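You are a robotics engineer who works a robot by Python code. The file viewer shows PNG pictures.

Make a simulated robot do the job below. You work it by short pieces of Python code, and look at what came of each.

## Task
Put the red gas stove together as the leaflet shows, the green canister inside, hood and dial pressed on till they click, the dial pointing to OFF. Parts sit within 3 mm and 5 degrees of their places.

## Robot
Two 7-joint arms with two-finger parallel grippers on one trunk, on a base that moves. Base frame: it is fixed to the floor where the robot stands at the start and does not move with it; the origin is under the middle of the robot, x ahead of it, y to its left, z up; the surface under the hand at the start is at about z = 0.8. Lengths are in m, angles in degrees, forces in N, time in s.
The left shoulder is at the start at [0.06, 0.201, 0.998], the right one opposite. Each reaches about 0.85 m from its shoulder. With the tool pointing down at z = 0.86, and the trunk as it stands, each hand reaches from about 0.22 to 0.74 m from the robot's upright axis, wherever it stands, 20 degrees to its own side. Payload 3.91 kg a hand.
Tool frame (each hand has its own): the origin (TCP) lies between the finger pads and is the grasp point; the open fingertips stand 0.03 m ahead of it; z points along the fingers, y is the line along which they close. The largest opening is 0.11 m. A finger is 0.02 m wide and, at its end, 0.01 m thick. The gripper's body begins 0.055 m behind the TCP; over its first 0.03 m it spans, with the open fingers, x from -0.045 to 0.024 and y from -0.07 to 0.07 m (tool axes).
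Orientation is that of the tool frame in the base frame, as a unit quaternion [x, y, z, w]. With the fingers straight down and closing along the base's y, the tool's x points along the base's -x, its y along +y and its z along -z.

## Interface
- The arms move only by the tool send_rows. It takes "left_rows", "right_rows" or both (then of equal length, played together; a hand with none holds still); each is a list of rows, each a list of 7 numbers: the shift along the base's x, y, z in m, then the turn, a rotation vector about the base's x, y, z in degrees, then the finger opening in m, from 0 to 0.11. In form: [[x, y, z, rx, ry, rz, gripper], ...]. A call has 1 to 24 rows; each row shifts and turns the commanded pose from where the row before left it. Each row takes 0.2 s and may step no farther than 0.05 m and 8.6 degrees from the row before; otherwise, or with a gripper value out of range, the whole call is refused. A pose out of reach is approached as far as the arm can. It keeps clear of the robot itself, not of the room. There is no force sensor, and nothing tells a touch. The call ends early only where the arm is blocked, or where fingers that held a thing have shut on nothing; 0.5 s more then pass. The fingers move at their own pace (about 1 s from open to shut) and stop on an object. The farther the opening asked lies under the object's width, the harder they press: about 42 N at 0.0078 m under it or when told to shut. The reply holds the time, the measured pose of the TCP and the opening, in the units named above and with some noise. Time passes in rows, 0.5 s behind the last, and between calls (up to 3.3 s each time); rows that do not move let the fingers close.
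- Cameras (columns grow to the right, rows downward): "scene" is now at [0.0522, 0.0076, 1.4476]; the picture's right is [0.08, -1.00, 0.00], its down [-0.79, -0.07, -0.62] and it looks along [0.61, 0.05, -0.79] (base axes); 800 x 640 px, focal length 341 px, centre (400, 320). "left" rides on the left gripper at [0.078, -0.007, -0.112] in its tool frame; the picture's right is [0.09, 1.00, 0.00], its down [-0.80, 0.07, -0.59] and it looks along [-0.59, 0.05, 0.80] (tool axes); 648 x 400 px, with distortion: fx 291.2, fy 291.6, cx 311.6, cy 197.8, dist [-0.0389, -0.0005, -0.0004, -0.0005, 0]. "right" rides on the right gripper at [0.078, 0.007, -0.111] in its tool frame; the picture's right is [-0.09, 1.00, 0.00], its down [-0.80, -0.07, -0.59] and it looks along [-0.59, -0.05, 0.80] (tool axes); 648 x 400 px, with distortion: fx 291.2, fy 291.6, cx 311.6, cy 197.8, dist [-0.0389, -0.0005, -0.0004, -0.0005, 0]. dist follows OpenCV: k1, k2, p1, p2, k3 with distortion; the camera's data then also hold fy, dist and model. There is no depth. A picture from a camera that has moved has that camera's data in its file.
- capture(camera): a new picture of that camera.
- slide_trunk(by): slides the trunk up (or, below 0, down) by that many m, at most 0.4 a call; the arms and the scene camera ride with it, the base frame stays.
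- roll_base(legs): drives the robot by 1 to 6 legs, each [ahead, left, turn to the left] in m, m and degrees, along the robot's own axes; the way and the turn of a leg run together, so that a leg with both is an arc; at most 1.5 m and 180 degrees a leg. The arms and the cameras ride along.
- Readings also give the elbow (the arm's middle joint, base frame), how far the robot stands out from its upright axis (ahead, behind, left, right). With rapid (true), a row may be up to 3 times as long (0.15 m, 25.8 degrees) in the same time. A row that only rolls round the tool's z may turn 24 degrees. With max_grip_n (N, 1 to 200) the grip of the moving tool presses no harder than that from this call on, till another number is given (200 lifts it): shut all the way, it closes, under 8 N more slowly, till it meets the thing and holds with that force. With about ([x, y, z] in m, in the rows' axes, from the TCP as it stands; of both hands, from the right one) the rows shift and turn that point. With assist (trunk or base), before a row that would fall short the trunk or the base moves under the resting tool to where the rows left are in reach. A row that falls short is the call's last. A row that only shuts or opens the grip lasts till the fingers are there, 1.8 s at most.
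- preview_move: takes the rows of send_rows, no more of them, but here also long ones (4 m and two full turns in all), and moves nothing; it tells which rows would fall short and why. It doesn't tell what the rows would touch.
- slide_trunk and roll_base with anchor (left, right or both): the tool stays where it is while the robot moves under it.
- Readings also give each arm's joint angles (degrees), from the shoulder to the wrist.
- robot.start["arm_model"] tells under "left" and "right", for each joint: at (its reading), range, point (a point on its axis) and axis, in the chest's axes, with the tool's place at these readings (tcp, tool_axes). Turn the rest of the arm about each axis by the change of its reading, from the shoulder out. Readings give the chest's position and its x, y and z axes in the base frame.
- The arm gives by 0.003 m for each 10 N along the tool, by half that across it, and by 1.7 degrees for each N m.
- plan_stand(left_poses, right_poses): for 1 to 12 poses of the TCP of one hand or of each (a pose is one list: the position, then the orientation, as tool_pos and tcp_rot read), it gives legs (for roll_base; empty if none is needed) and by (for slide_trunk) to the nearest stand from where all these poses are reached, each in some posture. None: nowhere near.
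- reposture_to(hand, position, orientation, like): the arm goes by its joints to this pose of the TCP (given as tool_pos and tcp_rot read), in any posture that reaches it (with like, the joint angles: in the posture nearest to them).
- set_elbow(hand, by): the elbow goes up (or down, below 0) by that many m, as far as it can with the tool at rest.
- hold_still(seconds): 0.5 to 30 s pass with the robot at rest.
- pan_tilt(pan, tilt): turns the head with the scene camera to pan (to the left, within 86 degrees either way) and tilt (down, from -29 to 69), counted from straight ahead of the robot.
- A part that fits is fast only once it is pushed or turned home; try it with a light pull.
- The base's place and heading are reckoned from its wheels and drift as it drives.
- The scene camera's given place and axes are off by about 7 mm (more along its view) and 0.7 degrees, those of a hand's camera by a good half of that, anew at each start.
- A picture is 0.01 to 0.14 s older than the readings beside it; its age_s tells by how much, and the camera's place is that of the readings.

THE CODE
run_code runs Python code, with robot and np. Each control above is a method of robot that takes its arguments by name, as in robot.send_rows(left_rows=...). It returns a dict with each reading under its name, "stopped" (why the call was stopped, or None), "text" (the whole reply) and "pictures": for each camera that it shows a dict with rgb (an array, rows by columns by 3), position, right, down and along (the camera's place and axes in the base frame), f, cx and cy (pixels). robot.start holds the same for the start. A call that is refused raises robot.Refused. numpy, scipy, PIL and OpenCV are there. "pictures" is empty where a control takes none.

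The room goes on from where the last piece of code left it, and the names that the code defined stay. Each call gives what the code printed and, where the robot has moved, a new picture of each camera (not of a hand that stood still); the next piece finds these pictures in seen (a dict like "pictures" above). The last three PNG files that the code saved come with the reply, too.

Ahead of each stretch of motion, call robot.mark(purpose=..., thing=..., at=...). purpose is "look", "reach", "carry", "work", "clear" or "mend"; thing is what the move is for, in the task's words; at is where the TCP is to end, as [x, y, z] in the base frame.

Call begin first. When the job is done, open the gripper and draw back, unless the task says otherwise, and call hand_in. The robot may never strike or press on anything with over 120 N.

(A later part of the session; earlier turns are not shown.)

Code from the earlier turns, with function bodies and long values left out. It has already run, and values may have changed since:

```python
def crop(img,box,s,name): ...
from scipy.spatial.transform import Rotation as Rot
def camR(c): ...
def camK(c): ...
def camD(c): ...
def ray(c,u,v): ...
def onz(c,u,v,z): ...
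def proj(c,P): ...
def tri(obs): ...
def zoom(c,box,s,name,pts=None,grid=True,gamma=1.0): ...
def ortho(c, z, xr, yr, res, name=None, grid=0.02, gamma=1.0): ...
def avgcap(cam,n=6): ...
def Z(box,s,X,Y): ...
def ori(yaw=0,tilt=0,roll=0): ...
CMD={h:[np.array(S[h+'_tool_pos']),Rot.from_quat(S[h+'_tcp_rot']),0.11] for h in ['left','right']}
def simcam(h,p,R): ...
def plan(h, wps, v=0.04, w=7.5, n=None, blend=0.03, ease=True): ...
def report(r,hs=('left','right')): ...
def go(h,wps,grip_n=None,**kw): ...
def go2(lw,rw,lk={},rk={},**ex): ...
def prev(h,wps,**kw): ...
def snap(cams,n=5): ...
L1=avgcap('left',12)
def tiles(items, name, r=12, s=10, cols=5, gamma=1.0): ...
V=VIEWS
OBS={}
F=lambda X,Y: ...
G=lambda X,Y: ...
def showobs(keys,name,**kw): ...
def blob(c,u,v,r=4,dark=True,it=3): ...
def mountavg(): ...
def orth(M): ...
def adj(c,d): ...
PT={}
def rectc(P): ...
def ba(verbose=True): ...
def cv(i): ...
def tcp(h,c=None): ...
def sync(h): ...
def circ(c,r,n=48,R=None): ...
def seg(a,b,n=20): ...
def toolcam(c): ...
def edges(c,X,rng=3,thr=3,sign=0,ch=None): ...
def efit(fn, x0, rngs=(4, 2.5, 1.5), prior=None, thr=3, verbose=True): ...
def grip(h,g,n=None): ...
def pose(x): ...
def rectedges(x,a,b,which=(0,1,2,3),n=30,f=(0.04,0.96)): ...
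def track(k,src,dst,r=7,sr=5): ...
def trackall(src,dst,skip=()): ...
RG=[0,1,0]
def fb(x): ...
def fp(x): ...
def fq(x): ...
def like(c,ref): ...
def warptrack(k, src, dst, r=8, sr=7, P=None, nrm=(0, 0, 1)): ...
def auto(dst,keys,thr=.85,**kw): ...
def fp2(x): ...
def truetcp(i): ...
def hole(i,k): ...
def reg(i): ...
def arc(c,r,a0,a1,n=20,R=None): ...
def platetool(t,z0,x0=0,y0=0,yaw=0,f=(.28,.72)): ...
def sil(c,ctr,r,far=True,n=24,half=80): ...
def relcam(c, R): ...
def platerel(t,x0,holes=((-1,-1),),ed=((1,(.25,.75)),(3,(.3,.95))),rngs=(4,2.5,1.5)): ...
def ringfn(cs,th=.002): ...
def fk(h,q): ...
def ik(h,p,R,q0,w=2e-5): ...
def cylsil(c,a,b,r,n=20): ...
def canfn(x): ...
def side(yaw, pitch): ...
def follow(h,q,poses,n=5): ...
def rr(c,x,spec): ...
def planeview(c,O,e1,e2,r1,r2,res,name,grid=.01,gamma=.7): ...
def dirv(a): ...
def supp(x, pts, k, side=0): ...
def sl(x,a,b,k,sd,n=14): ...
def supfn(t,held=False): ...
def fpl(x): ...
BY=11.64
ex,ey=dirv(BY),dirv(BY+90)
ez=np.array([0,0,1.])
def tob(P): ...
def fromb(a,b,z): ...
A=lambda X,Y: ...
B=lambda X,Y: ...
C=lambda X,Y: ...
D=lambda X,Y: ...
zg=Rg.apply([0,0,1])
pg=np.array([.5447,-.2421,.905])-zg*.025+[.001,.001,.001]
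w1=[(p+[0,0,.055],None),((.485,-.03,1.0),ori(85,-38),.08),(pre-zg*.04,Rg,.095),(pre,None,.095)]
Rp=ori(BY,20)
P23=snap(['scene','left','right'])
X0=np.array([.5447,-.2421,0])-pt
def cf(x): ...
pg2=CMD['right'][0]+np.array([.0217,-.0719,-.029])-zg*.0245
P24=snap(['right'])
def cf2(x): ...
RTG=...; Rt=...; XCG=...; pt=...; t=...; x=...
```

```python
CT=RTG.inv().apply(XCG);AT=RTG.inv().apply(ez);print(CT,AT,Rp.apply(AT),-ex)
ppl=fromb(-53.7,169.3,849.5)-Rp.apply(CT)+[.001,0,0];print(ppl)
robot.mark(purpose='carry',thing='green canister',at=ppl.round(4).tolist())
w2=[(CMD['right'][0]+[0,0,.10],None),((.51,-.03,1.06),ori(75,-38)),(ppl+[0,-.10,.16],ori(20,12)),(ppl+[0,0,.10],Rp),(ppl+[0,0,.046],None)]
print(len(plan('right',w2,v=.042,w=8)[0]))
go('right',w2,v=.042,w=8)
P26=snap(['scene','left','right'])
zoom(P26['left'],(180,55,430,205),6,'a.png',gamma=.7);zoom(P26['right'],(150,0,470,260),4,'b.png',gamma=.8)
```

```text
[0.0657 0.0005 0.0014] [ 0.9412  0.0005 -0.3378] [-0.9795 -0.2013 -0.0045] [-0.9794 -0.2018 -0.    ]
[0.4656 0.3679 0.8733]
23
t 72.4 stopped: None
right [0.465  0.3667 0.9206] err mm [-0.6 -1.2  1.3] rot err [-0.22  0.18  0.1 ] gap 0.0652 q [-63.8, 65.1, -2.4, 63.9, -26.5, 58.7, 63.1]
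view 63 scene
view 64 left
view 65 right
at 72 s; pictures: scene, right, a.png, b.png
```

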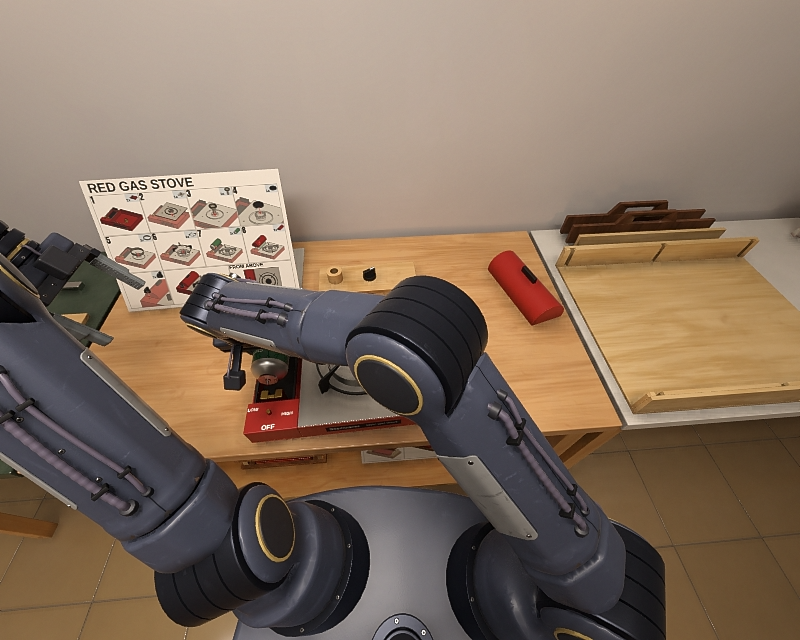

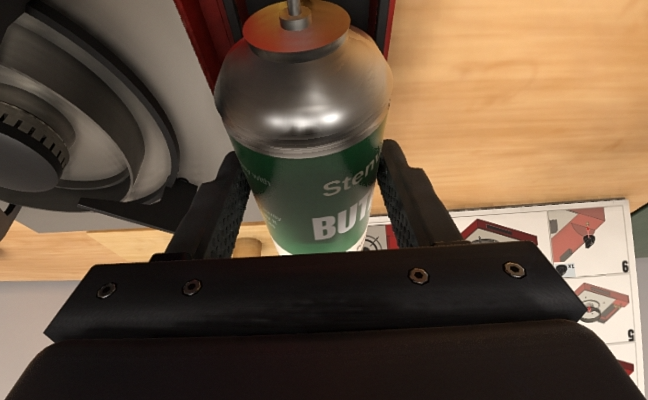

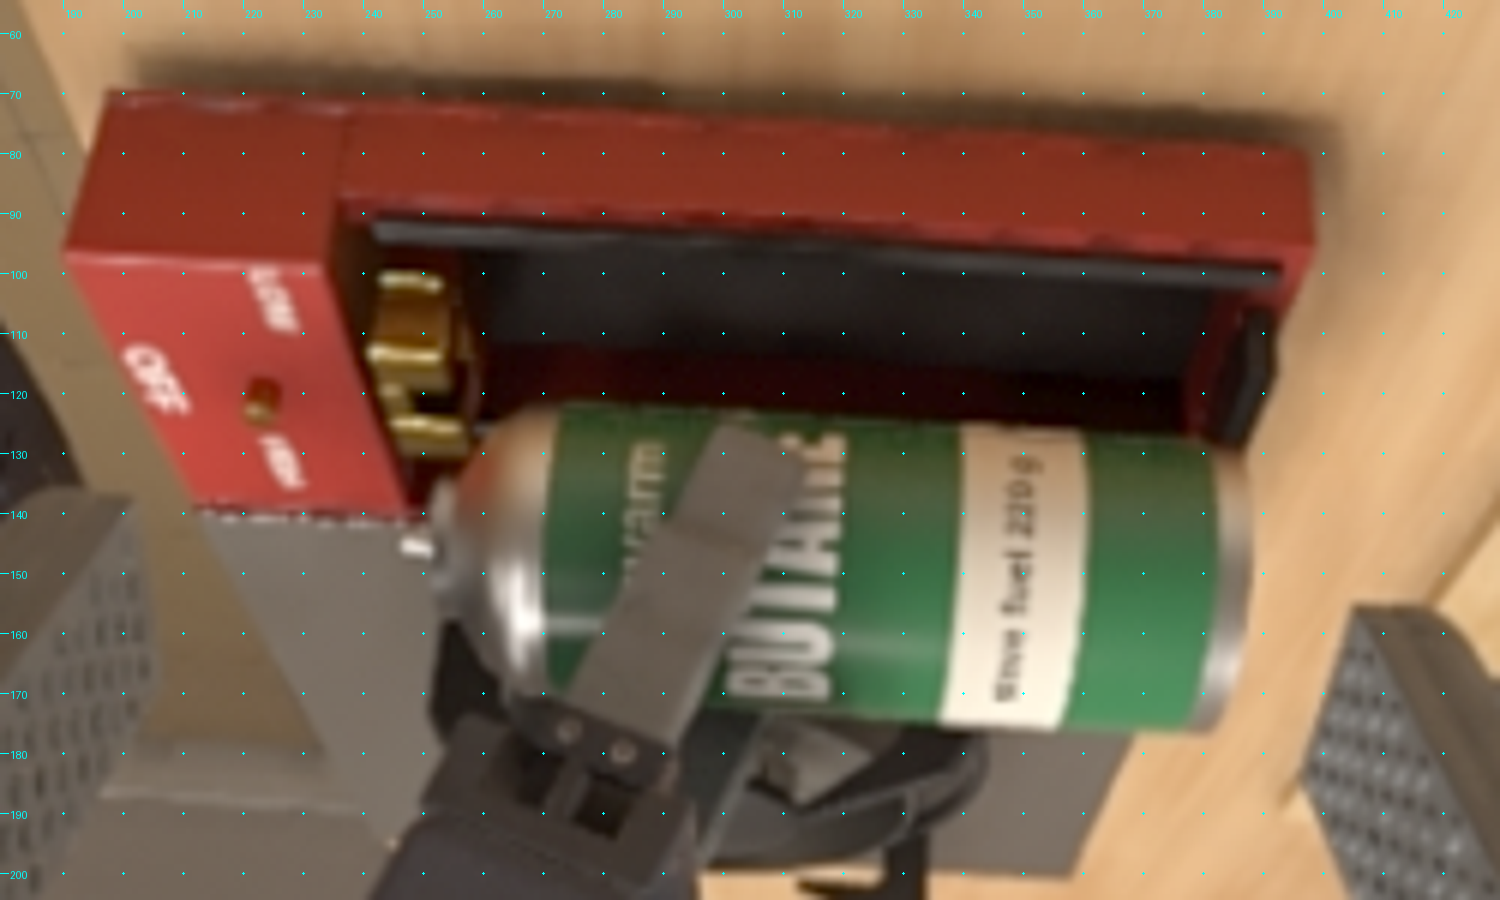

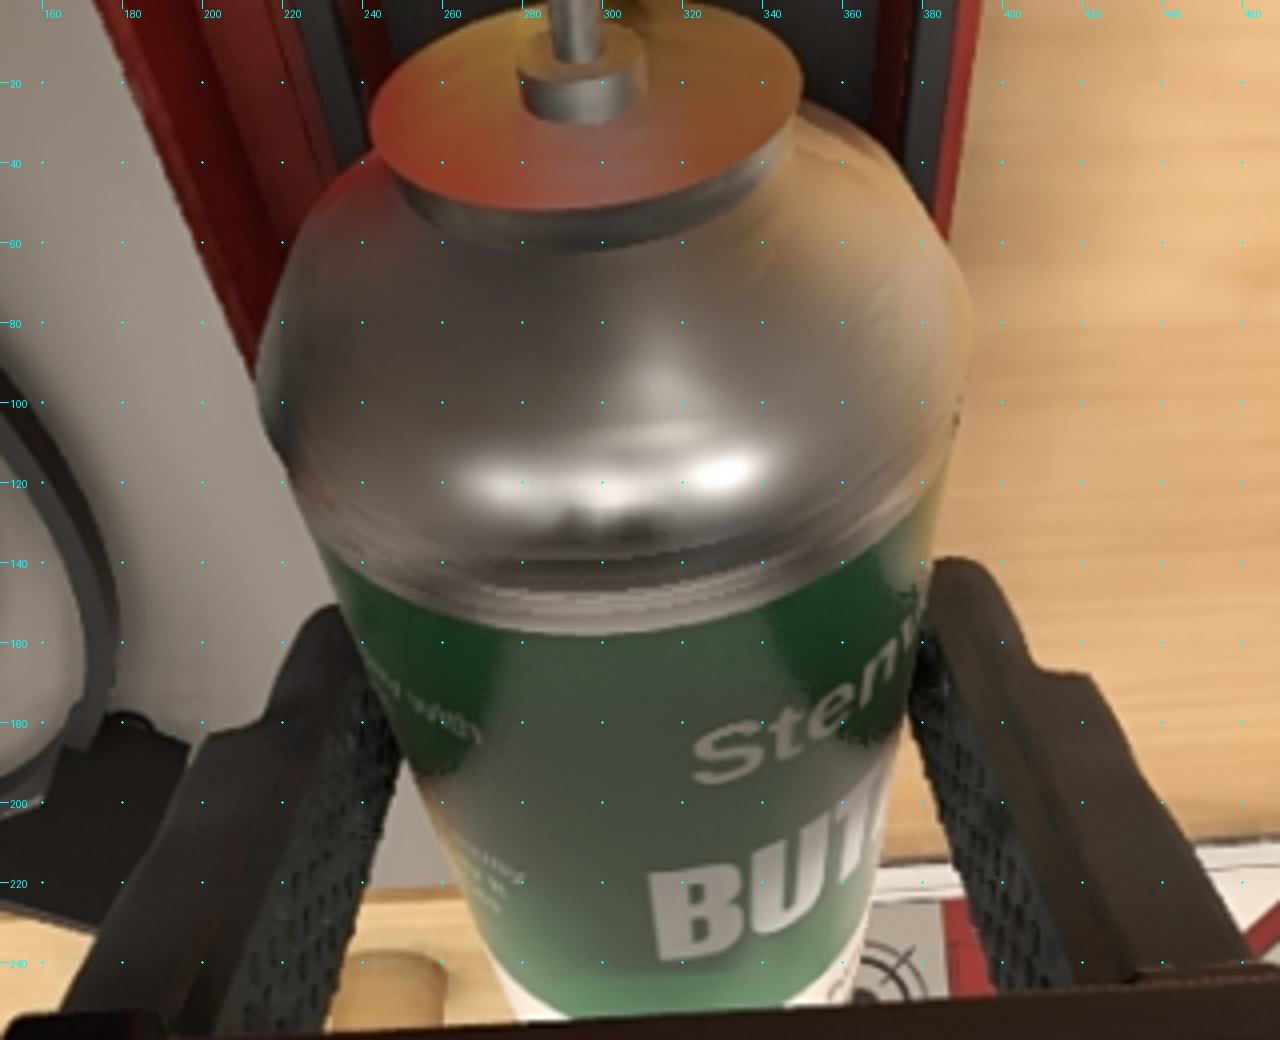

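```python
iL=P26['left']['id'];print(track('lfburn',43,iL),OBS['lfburn'][43],track('leafBR',43,iL),OBS['leafBR'][43])
cl=like(P26['left'],43);iS=P26['scene']['id'];auto(iS,['leafBL','tablec','hoodc','brassR','white'],sr=3);reg(iS);cs=cv(iS)
def axarc(ctr,u,r,c,half=60,n=20,flip=False):
    w=c['position']-ctr;w=w-u*(w@u);w/=np.linalg.norm(w);v=np.cross(u,w);a=np.radians(np.linspace(-half,half,n)+(180 if flip else 0))[:,None];return ctr+r*(np.cos(a)*w+np.sin(a)*v)
def canl(x):
    C0=fromb(*x[:3]);u=Rot.from_euler('ZY',[BY+x[3],x[4]],degrees=True).apply([1,0,0])
    e=cylsil(cl,C0+u*.03,C0+u*.165,.0325,40)
    return [(cl,e[0]),(cl,e[1]),(cl,axarc(C0+u*.0271,u,.0325,cl)),(cl,axarc(C0+u*x[5]/1000,u,.0325,cl)),(cl,axarc(C0+u*x[6]/1000,u,.0325,cl,50)),(cs,axarc(C0,u,.0168,cs,170,24))]
XK=efit(canl,[-54.5,168.5,896,0,0,168.6,174.6],rngs=(2.5,1.5,1),prior=[99,99,99,.2,9,9,9])
print('collar face in left view',tob(onz(cl,251,147,.8965+.008)))
zoom(cl,(230,95,410,185),8,'a.png',gamma=.7,pts=proj(cl,np.r_[np.concatenate([a[1] for a in canl(XK)[:5]]),axarc(fromb(*XK[:3]),ex,.0168,cl,180,24),[fromb(a,b,z) for a,z in((-55.5,860.2),(123.7,856),(122.7,817),(122.7,836)) for b in(150,169,189)]]))
pt,Rt,_=tcp('right');t=relcam(P26['right'],Rt)
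def bayrel(t,pt,xr=(-52,-35),xr2=(-52,-15)):
    def fn(x):
        o=fromb(*x);L=lambda b,z,xr:seg(fromb(xr[0],b,z),fromb(xr[1],b,z))-o
        return [(t,L(115.6,860.1,xr2),0,RG),(t,L(212.3,836,xr),0,RG),(t,L(208.2,841,xr),0,[1,-1,0]),(t,L(130.5,841,xr),0,[1,-1,0])]
    return efit(fn,tob(pt),rngs=(3,2,1.2),prior=[.01,99,99])
y=bayrel(t,pt);print('tcp read',tob(pt),'collar by hand cam',tob(fromb(*y)+Rt.apply(CT)),'axis',Rt.apply(AT)@np.array([ex,ey,ez]).T)
zoom(cs,(235,340,315,425),10,'b.png',pts=proj(cs,canl(XK)[5][1]))
```

```text
(497.90008544921875, 103.3187484741211) (np.float64(497.97567825793396), np.float64(103.23974002984053)) (452.29779052734375, 112.82653045654297) (np.float64(452.18535870855715), np.float64(112.74150452200365))
leafBL 0.99 [0.  0.5]; tablec 0.97 [0. 0.]; hoodc 0.99 [0. 0.]; brassR 0.88 [0.   0.75]; white 0.98 [-0.25  0.25]; <- 63
reg 63 [ 0.1 -0.2 -0.2] [-0.04 -0.03 -0.03] {'brassR': 0.1, 'leafBL': 0.2, 'white': 0.4, 'hoodc': 0.3, 'tablec': 0.3}
fit [-53.0998 166.6308 894.9991   1.4625  -1.388  166.6302 173.7615] med [(22, 0.43), (40, 0.18), (20, 0.09), (20, 0.19), (20, 0.21), (22, 0.24)]
collar face in left view [-55.4 175.9 904.5]
fit [  7.1    167.4761 923.5917] med [(18, 0.1), (0, None), (0, None), (5, 0.0)]
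tcp read [  7.1 167.1 921. ] collar by hand cam [-54.2 167.9 900. ] axis [-1.     -0.0001 -0.0011]
at 72 s; pictures: a.png, b.png
```

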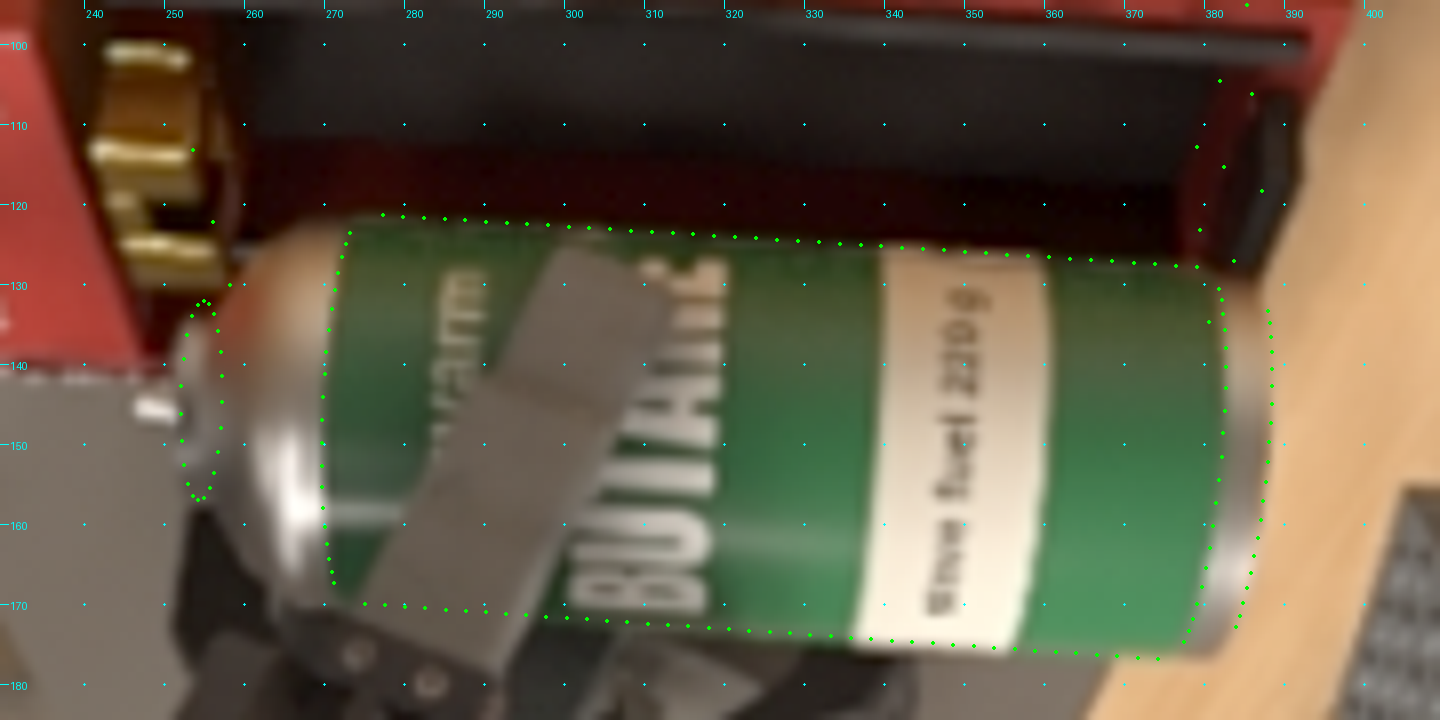

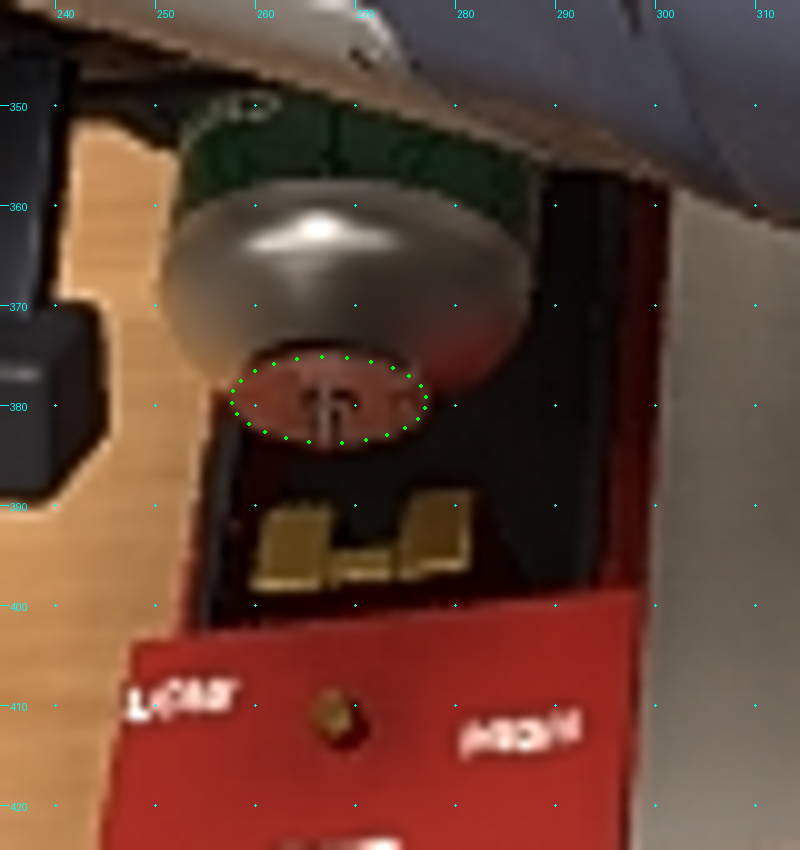

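```python
def canfit(x0,rngs=(2.5,1.5,1),usescene=True):
    y=efit(lambda x:canl([x[0],x[1],x[2],0,x[3],x[4],x[5]])[:6 if usescene else 5],x0,rngs=rngs);print('ends',y[0],y[0]+y[5]);return y
XK=canfit([-53.5,167.3,896.5,0,167.5,174.5])
p=CMD['right'][0]+ey*.0018-ex*.0003
go('right',[(p+[0,0,-.008],None),(p+[0,0,-.022],None)],v=.009,blend=.003)
P27=snap(['scene','left','right']);cl=like(P27['left'],43);cs=like(P27['scene'],iS)
XK=canfit(XK+[-.3,1.8,-22,0,0,0])
zoom(cl,(230,75,410,175),8,'a.png',gamma=.7);zoom(cs,(235,340,315,425),10,'b.png',gamma=.8)
```

```text
fit [-53.5121 169.4374 896.8048  -0.5166 166.4518 173.6649] med [(24, 0.4), (40, 0.2), (20, 0.05), (20, 0.1), (20, 0.1), (16, 0.47)]
ends -53.512144452241515 120.15276839150447
t 74.1 stopped: None
right [0.462  0.3691 0.8976] err mm [-3.  -0.6  0.3] rot err [-0.22  0.18  0.1 ] gap 0.0652 q [-64.0, 67.1, -2.8, 64.6, -26.8, 56.1, 64.3]
view 66 scene
view 67 left
view 68 right
fit [-55.2492 170.5136 873.7359   0.1856 167.5422 175.074 ] med [(29, 0.58), (37, 0.19), (20, 0.09), (20, 0.01), (19, 0.22), (22, 0.24)]
ends -55.24922656796145 119.82480901128866
at 74 s; pictures: scene, right, a.png, b.png
```

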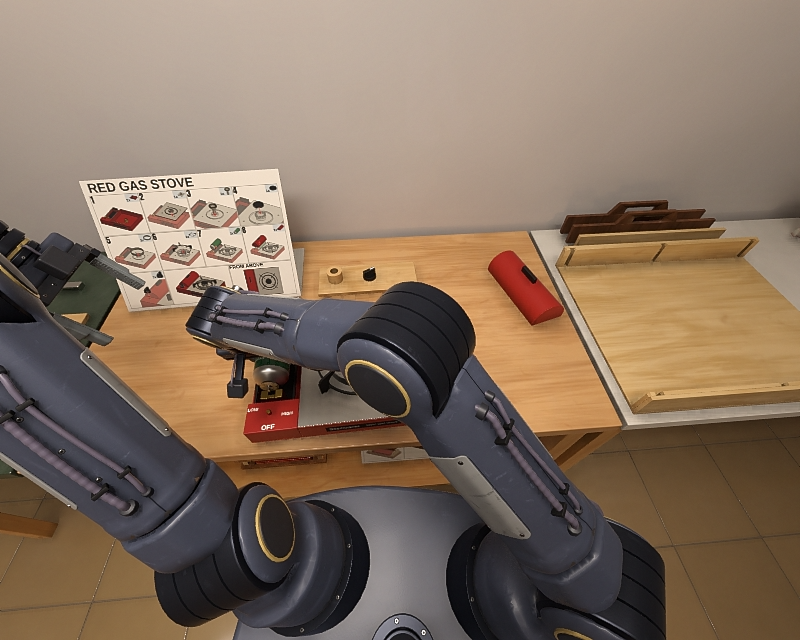

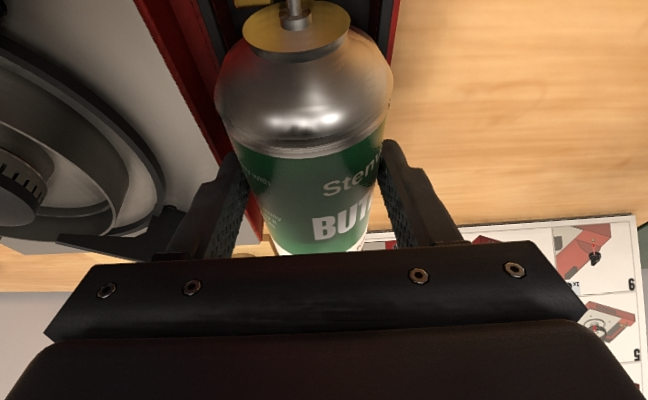

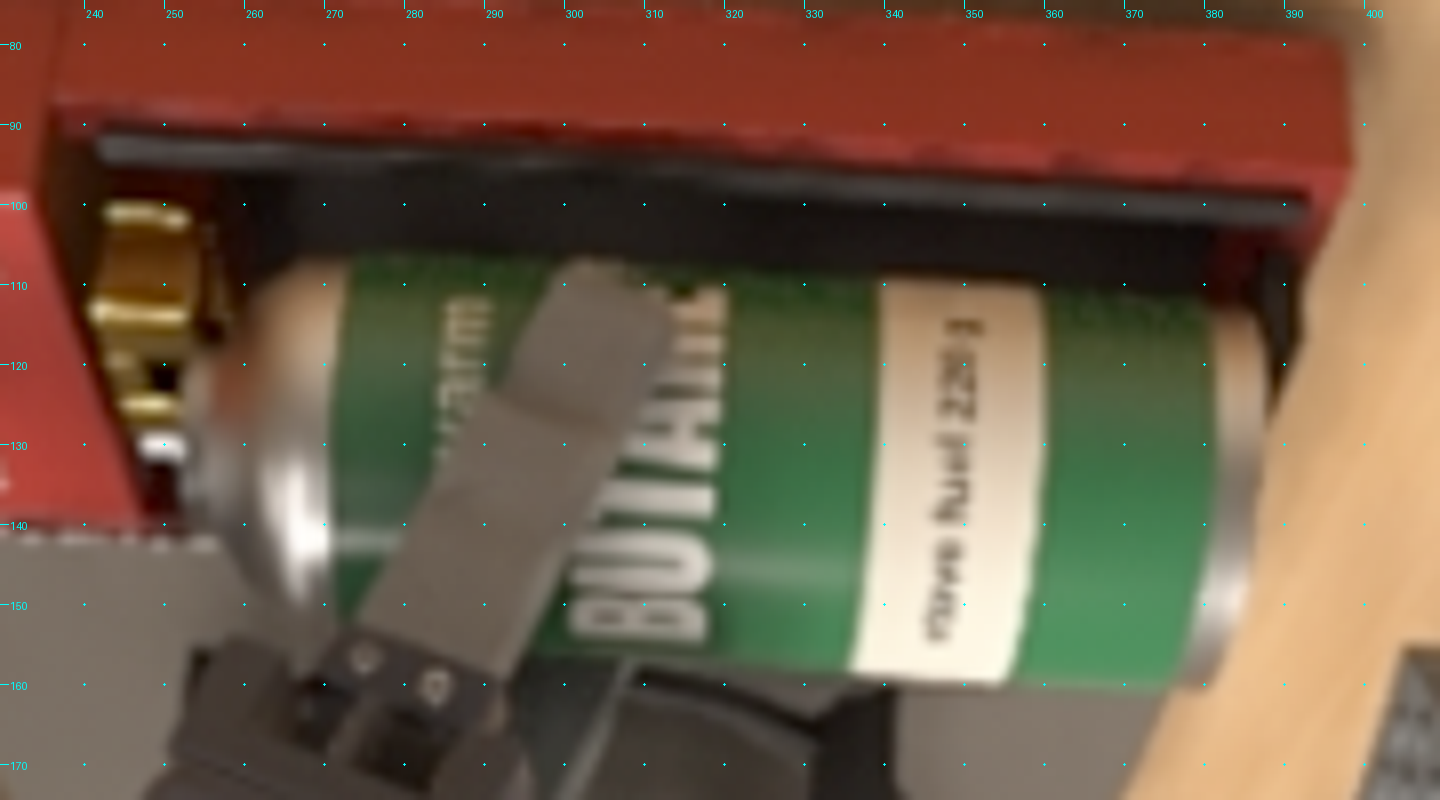

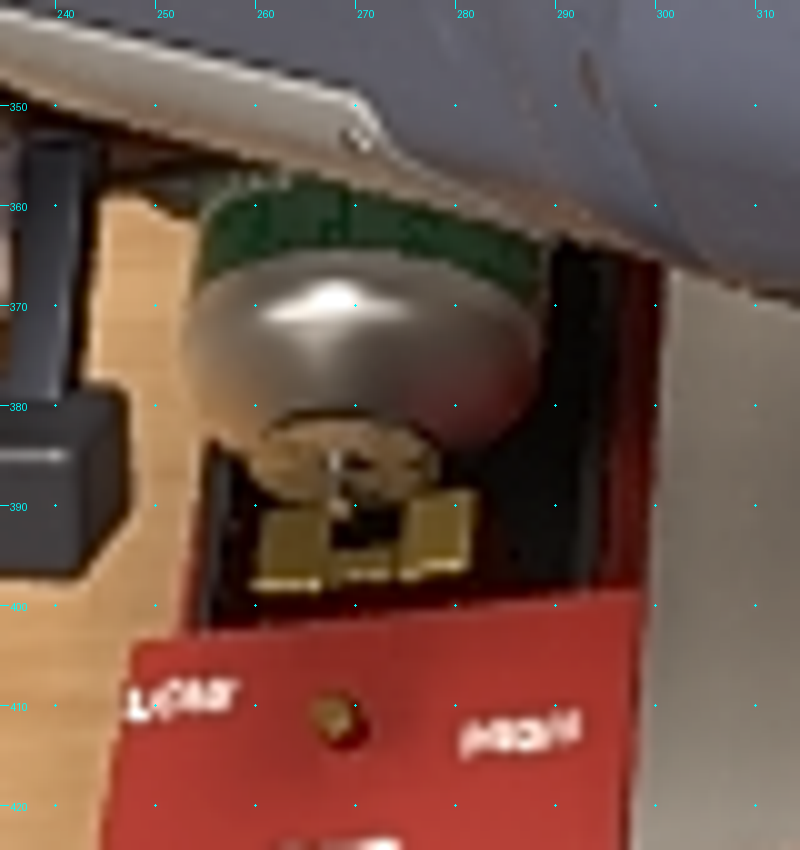

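```python
p=CMD['right'][0]+ex*.0013-ey*.0006
go('right',[(p+[0,0,-.005],None),(p+[0,0,-.0245],None)],v=.008,blend=.002)
P28=snap(['scene','left','right']);cl=like(P28['left'],43);cs=like(P28['scene'],iS)
def canl2(x):
    o=canl([x[0],x[1],x[2],0,x[3],167.3,174.6]);C0=fromb(*x[:3])
    e=cylsil(cl,C0,C0+ex,.0325);up=0 if e[0][0,2]>e[1][0,2] else 1
    return [o[up],(cl,o[2][1][3:-3]),(cl,o[3][1][3:-3]),(cs,axarc(C0,ex,.0168,cs,80,16))]
y=efit(canl2,[-54,169.5,850,0],rngs=(3,1.5,1))
zoom(cl,(230,70,410,170),8,'a.png',gamma=.7);zoom(cs,(235,340,315,425),10,'b.png',gamma=.8)
```

```text
t 75.3 stopped: None
right [0.4648 0.368  0.8746] err mm [-1.5 -1.3  1.8] rot err [-0.13  0.19  0.23] gap 0.0652 q [-63.7, 68.9, -3.4, 65.9, -27.2, 53.1, 65.3]
view 69 scene
view 70 left
view 71 right
fit [-53.9756 169.1091 852.0093   0.1515] med [(31, 0.14), (14, 0.09), (14, 0.01), (13, 0.28)]
at 75 s; pictures: scene, right, a.png, b.png
```

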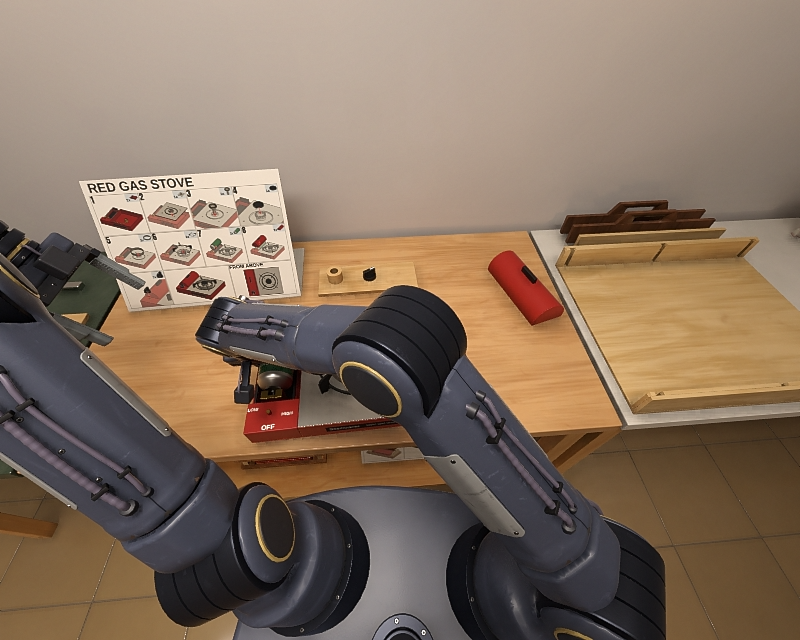

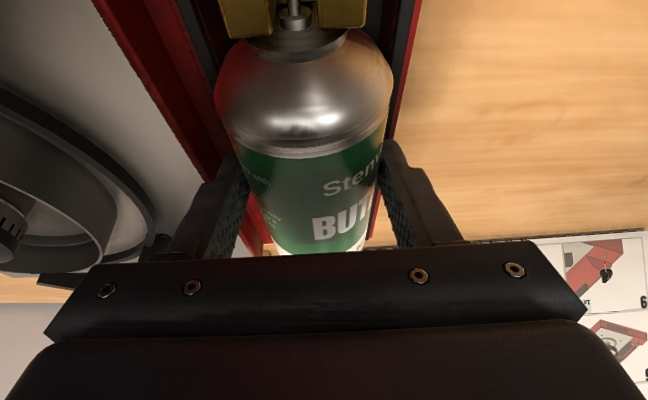

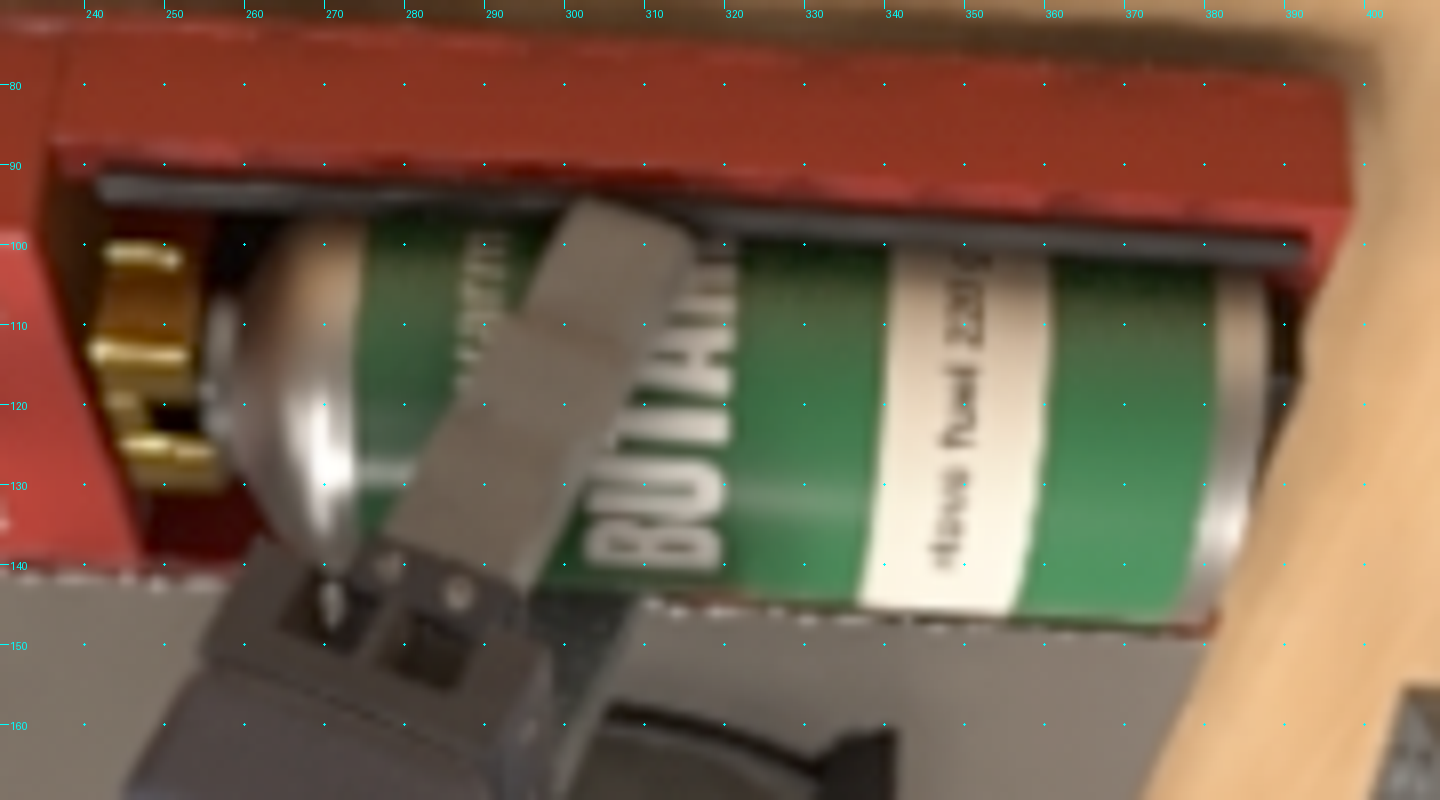

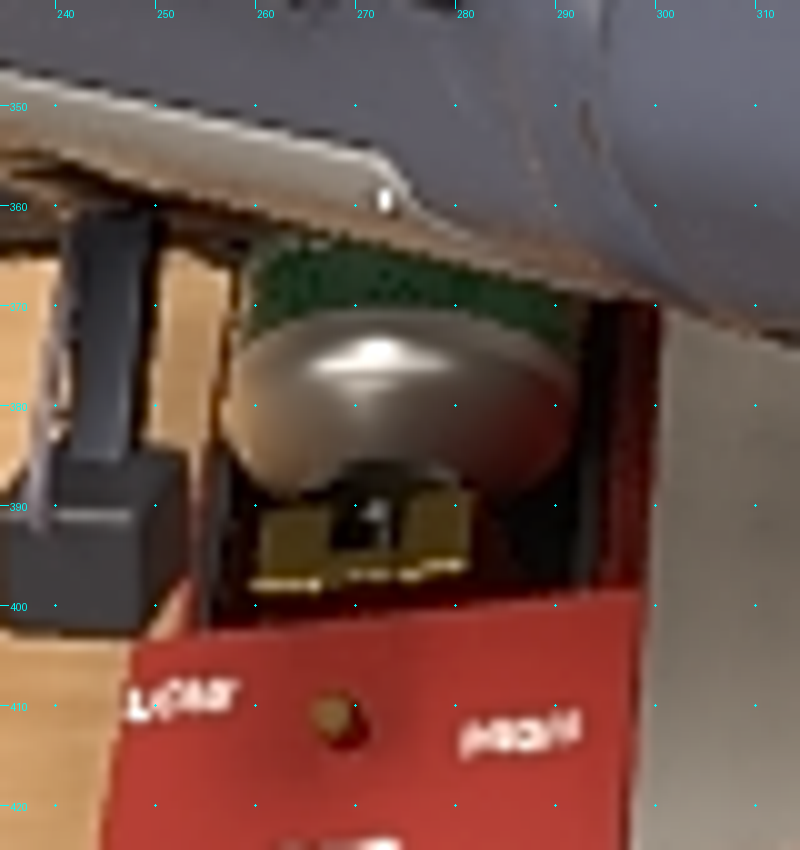

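```python
i=P28['scene']['id'];auto(i,['leafBL','tablec','hoodc','white','boardR'],sr=3);reg(i);ch=cv(i)
zoom(ch,(478,242,572,332),11,'a.png',gamma=.8);zoom(V[40],(0,90,300,280),4.6,'b.png',gamma=.55)
e1=PT['leafBR']-PT['leafBL'];e1/=np.linalg.norm(e1);e2=PT['leafTL']-PT['leafBL'];e2-=e1*(e1@e2);e2/=np.linalg.norm(e2)
c4=cv(4);c4['rgb']=L1['rgb']
planeview(c4,PT['leafBL'],e1,e2,(.285,.39),(0,.095),.0001,'c.png',gamma=1)
```

```text
leafBL 1.0 [-0.25  0.5 ]; tablec 1.0 [-0.25  0.25]; hoodc 1.0 [-0.25  0.25]; white 1.0 [-0.25  0.25]; <- 69
reg 69 [ 0.1 -0.2 -0.2] [-0.04 -0.03 -0.03] {'leafBL': 0.3, 'white': 0.4, 'hoodc': 0.3, 'tablec': 0.3}
at 75 s; pictures: a.png, b.png, c.png
```

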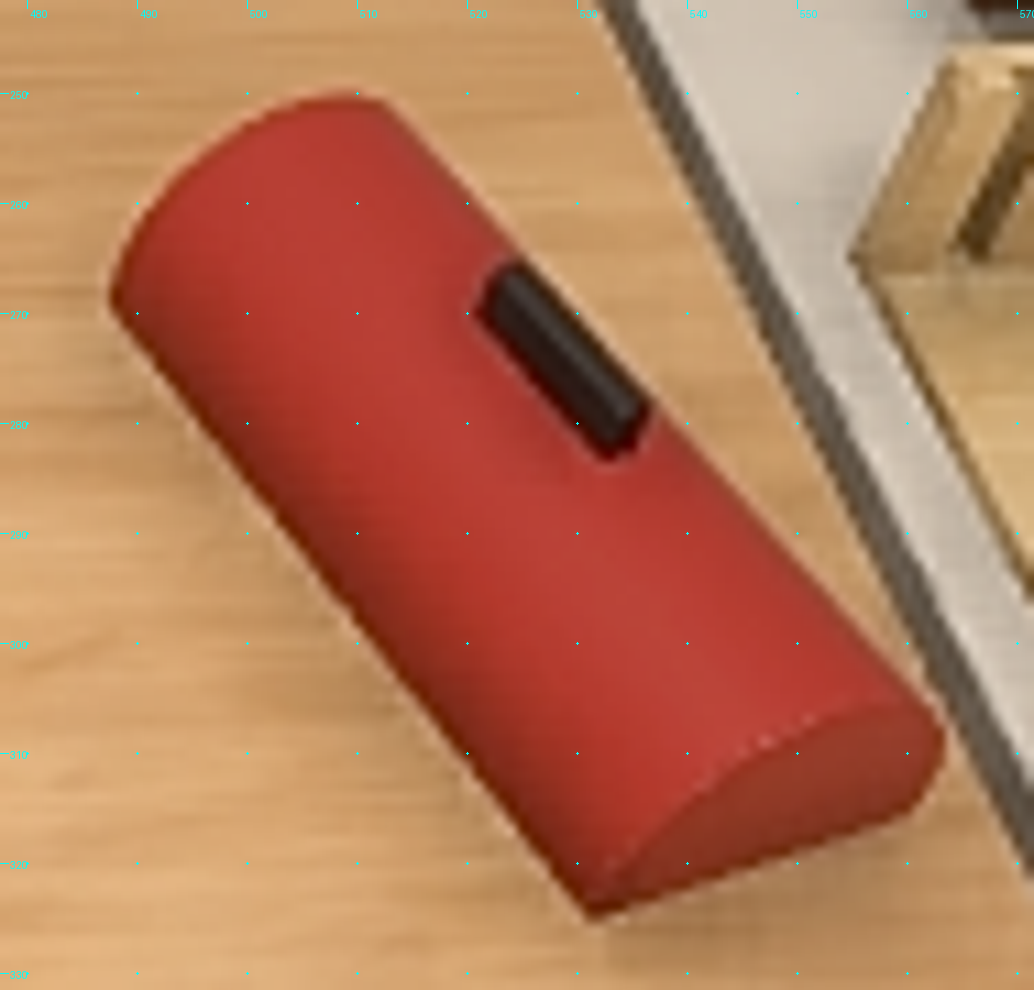

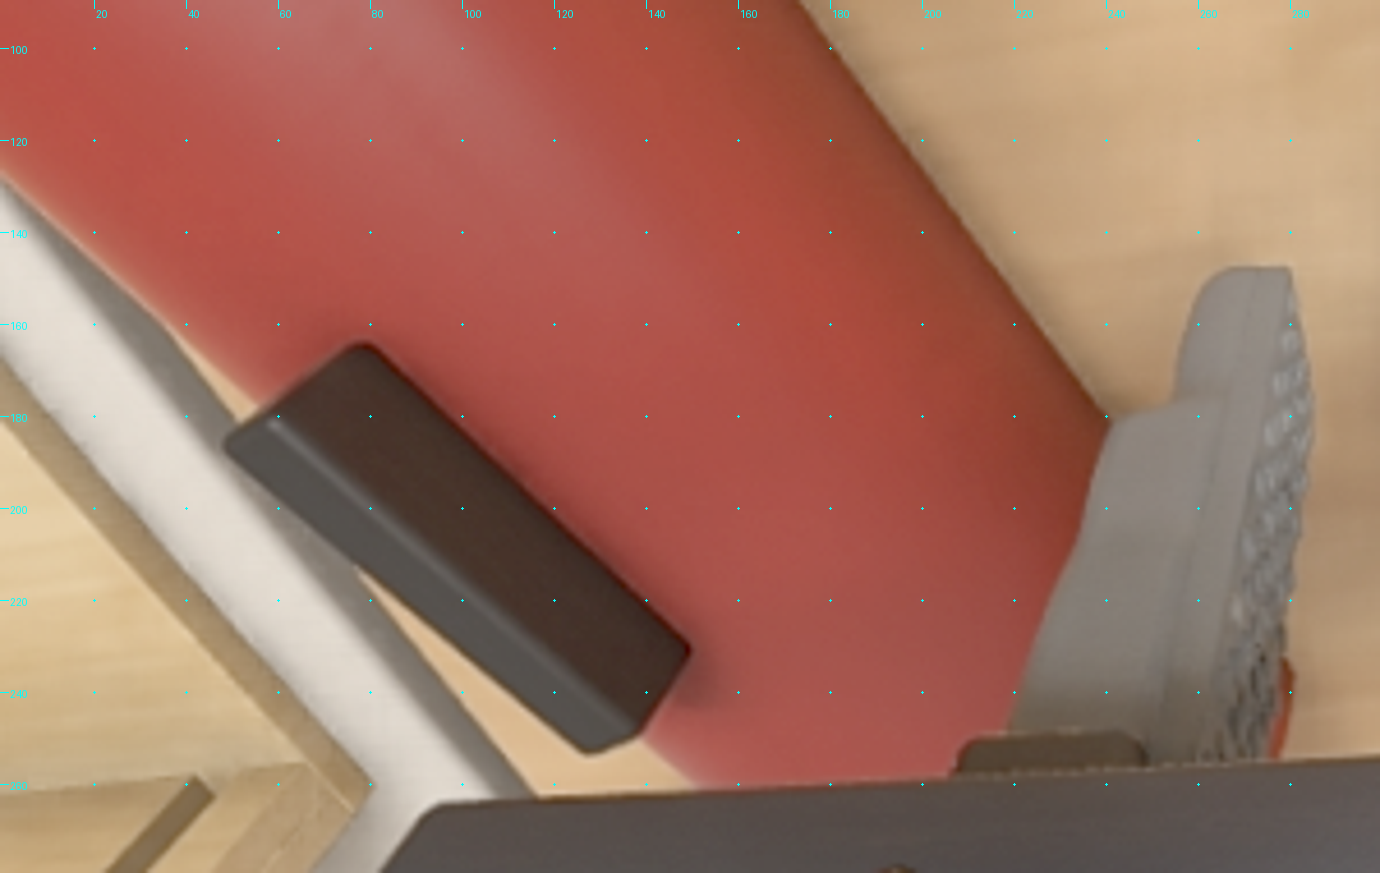

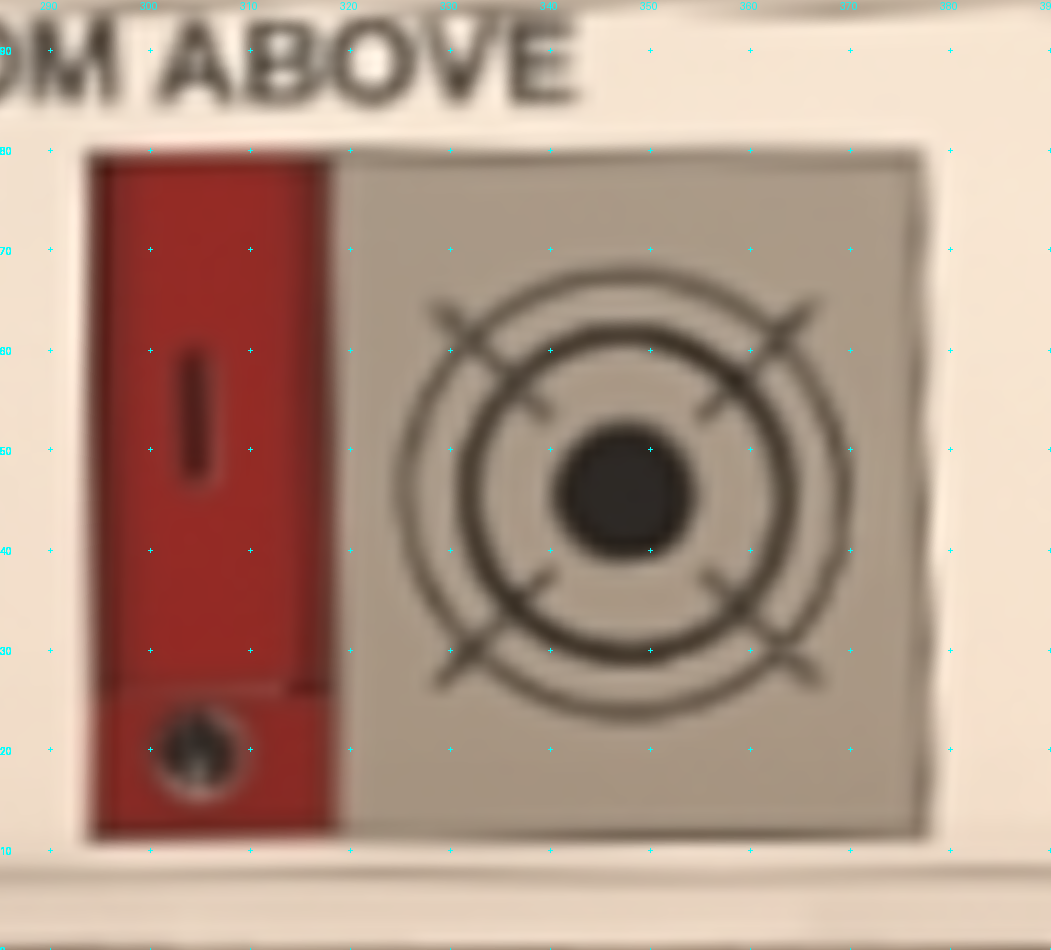

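```python
def hoodR(x): return Rot.from_euler('ZYX',x[3:6],degrees=True)
def hp(x,P): return np.array(x[:3])+hoodR(x).apply(np.atleast_2d(P))
def hline(x,a,b,n=16): return hp(x,seg(a,b,n))
def hend(x,d,s,a0,a1,n=20):
    a=np.radians(np.linspace(a0,a1,n));return hp(x,np.c_[np.full(n,s*d[0]),d[1]*np.cos(a),d[2]+d[1]*np.sin(a)])
def hsil(c,x,d,x0,x1,up=True):
    e=cylsil(c,hp(x,[x0,0,d[2]])[0],hp(x,[x1,0,d[2]])[0],d[1],14);return e[int((e[0][0,2]<e[1][0,2])==up)]
c40,c60,c14,c18,c2=cv(40),cv(60),cv(14),cv(18),cv(2)
def hf(y):
    x=np.r_[y[:4],0,0];d=y[4:7];L,W,H=d;hl,hw,ht,hx=y[7:11];o=[]
    o+=[(ch,hline(x,(-.1,W,0),(.1,W,0),24),0,RG),(ch,hline(x,(-L,-.038,0),(-L,.038,0)),0,RG),(ch,hend(x,d,1,5,110),0,RG),(ch,hend(x,d,-1,135,180,8),0,RG),(ch,hsil(ch,x,d,-.1,-.035),0,RG),(ch,hsil(ch,x,d,.04,.1),0,RG)]
    o+=[(c18,hline(x,(-.03,W,0),(.1,W,0)),0,RG),(c18,hsil(c18,x,d,-.05,-.03),0,RG),(c18,hend(x,d,1,0,25,6),0,RG)]
    o+=[(c2,hline(x,(-.1,W,0),(.02,W,0)),0,RG),(c2,hline(x,(-L,-.038,0),(-L,.038,0)),0,RG),(c2,hsil(c2,x,d,-.1,-.04),0,RG)]
    o+=[(c14,hline(x,(.03,W,0),(.1,W,0)),0,RG),(c14,hend(x,d,1,0,50,10),0,RG)]
    for c in(ch,c18):
        o+=[(c,hline(x,(hx-.02,-hw,ht),(hx+.02,-hw,ht),10),0,[1,0,0]),(c,hline(x,(hx-.02,hw,H+W),(hx+.02,hw,H+W),10),0,[1,0,0]),(c,hline(x,(hx+hl,hw,H+W+.003),(hx+hl,hw,ht-.003),5),0,[1,0,0]),(c,hline(x,(hx-hl,-hw,H+W+.003),(hx-hl,-hw,ht-.003),5),0,[1,0,0])]
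    return o
XHD=efit(hf,[.7657,-.1814,.799,26,.1044,.0426,.014,.027,.004,.073,0],rngs=(3,2,1.2,1),prior=[1,1,.0005,9,1,1,1,1,.0003,1,1])
zoom(ch,(478,242,572,332),11,'a.png',gamma=.8,pts=proj(ch,np.concatenate([a[1] for a in hf(XHD) if a[0] is ch])))
x=np.r_[XHD[:4],0,0];box=[[XHD[10]+a*XHD[7],b*XHD[8],z] for a in(1,-1) for b in(1,-1) for z in(XHD[5]+XHD[6],XHD[9])]
zoom(c40,(0,90,300,280),4.6,'b.png',gamma=.55,pts=proj(c40,np.r_[hp(x,box),hline(x,(-.1,XHD[5],0),(.1,XHD[5],0),24)]))
```

```text
fit [ 0.7655 -0.181   0.7999 26.0181  0.1052  0.0432  0.0089  0.0257  0.0034  0.0694  0.    ] med [(24, 0.1), (16, 0.2), (20, 0.11), (8, 0.19), (14, 0.2), (14, 0.09), (16, 0.1), (14, 0.14), (6, 0.0), (16, 0.1), (16, 0.2), (14, 0.1), (16, 0.01), (10, 0.1), (10, 0.15), (10, 0.2), (5, 0.1), (5, 0.1), (10, 0.1), (10, 0.1), (5, 0.09), (5, 0.0)]
at 75 s; pictures: a.png, b.png
```

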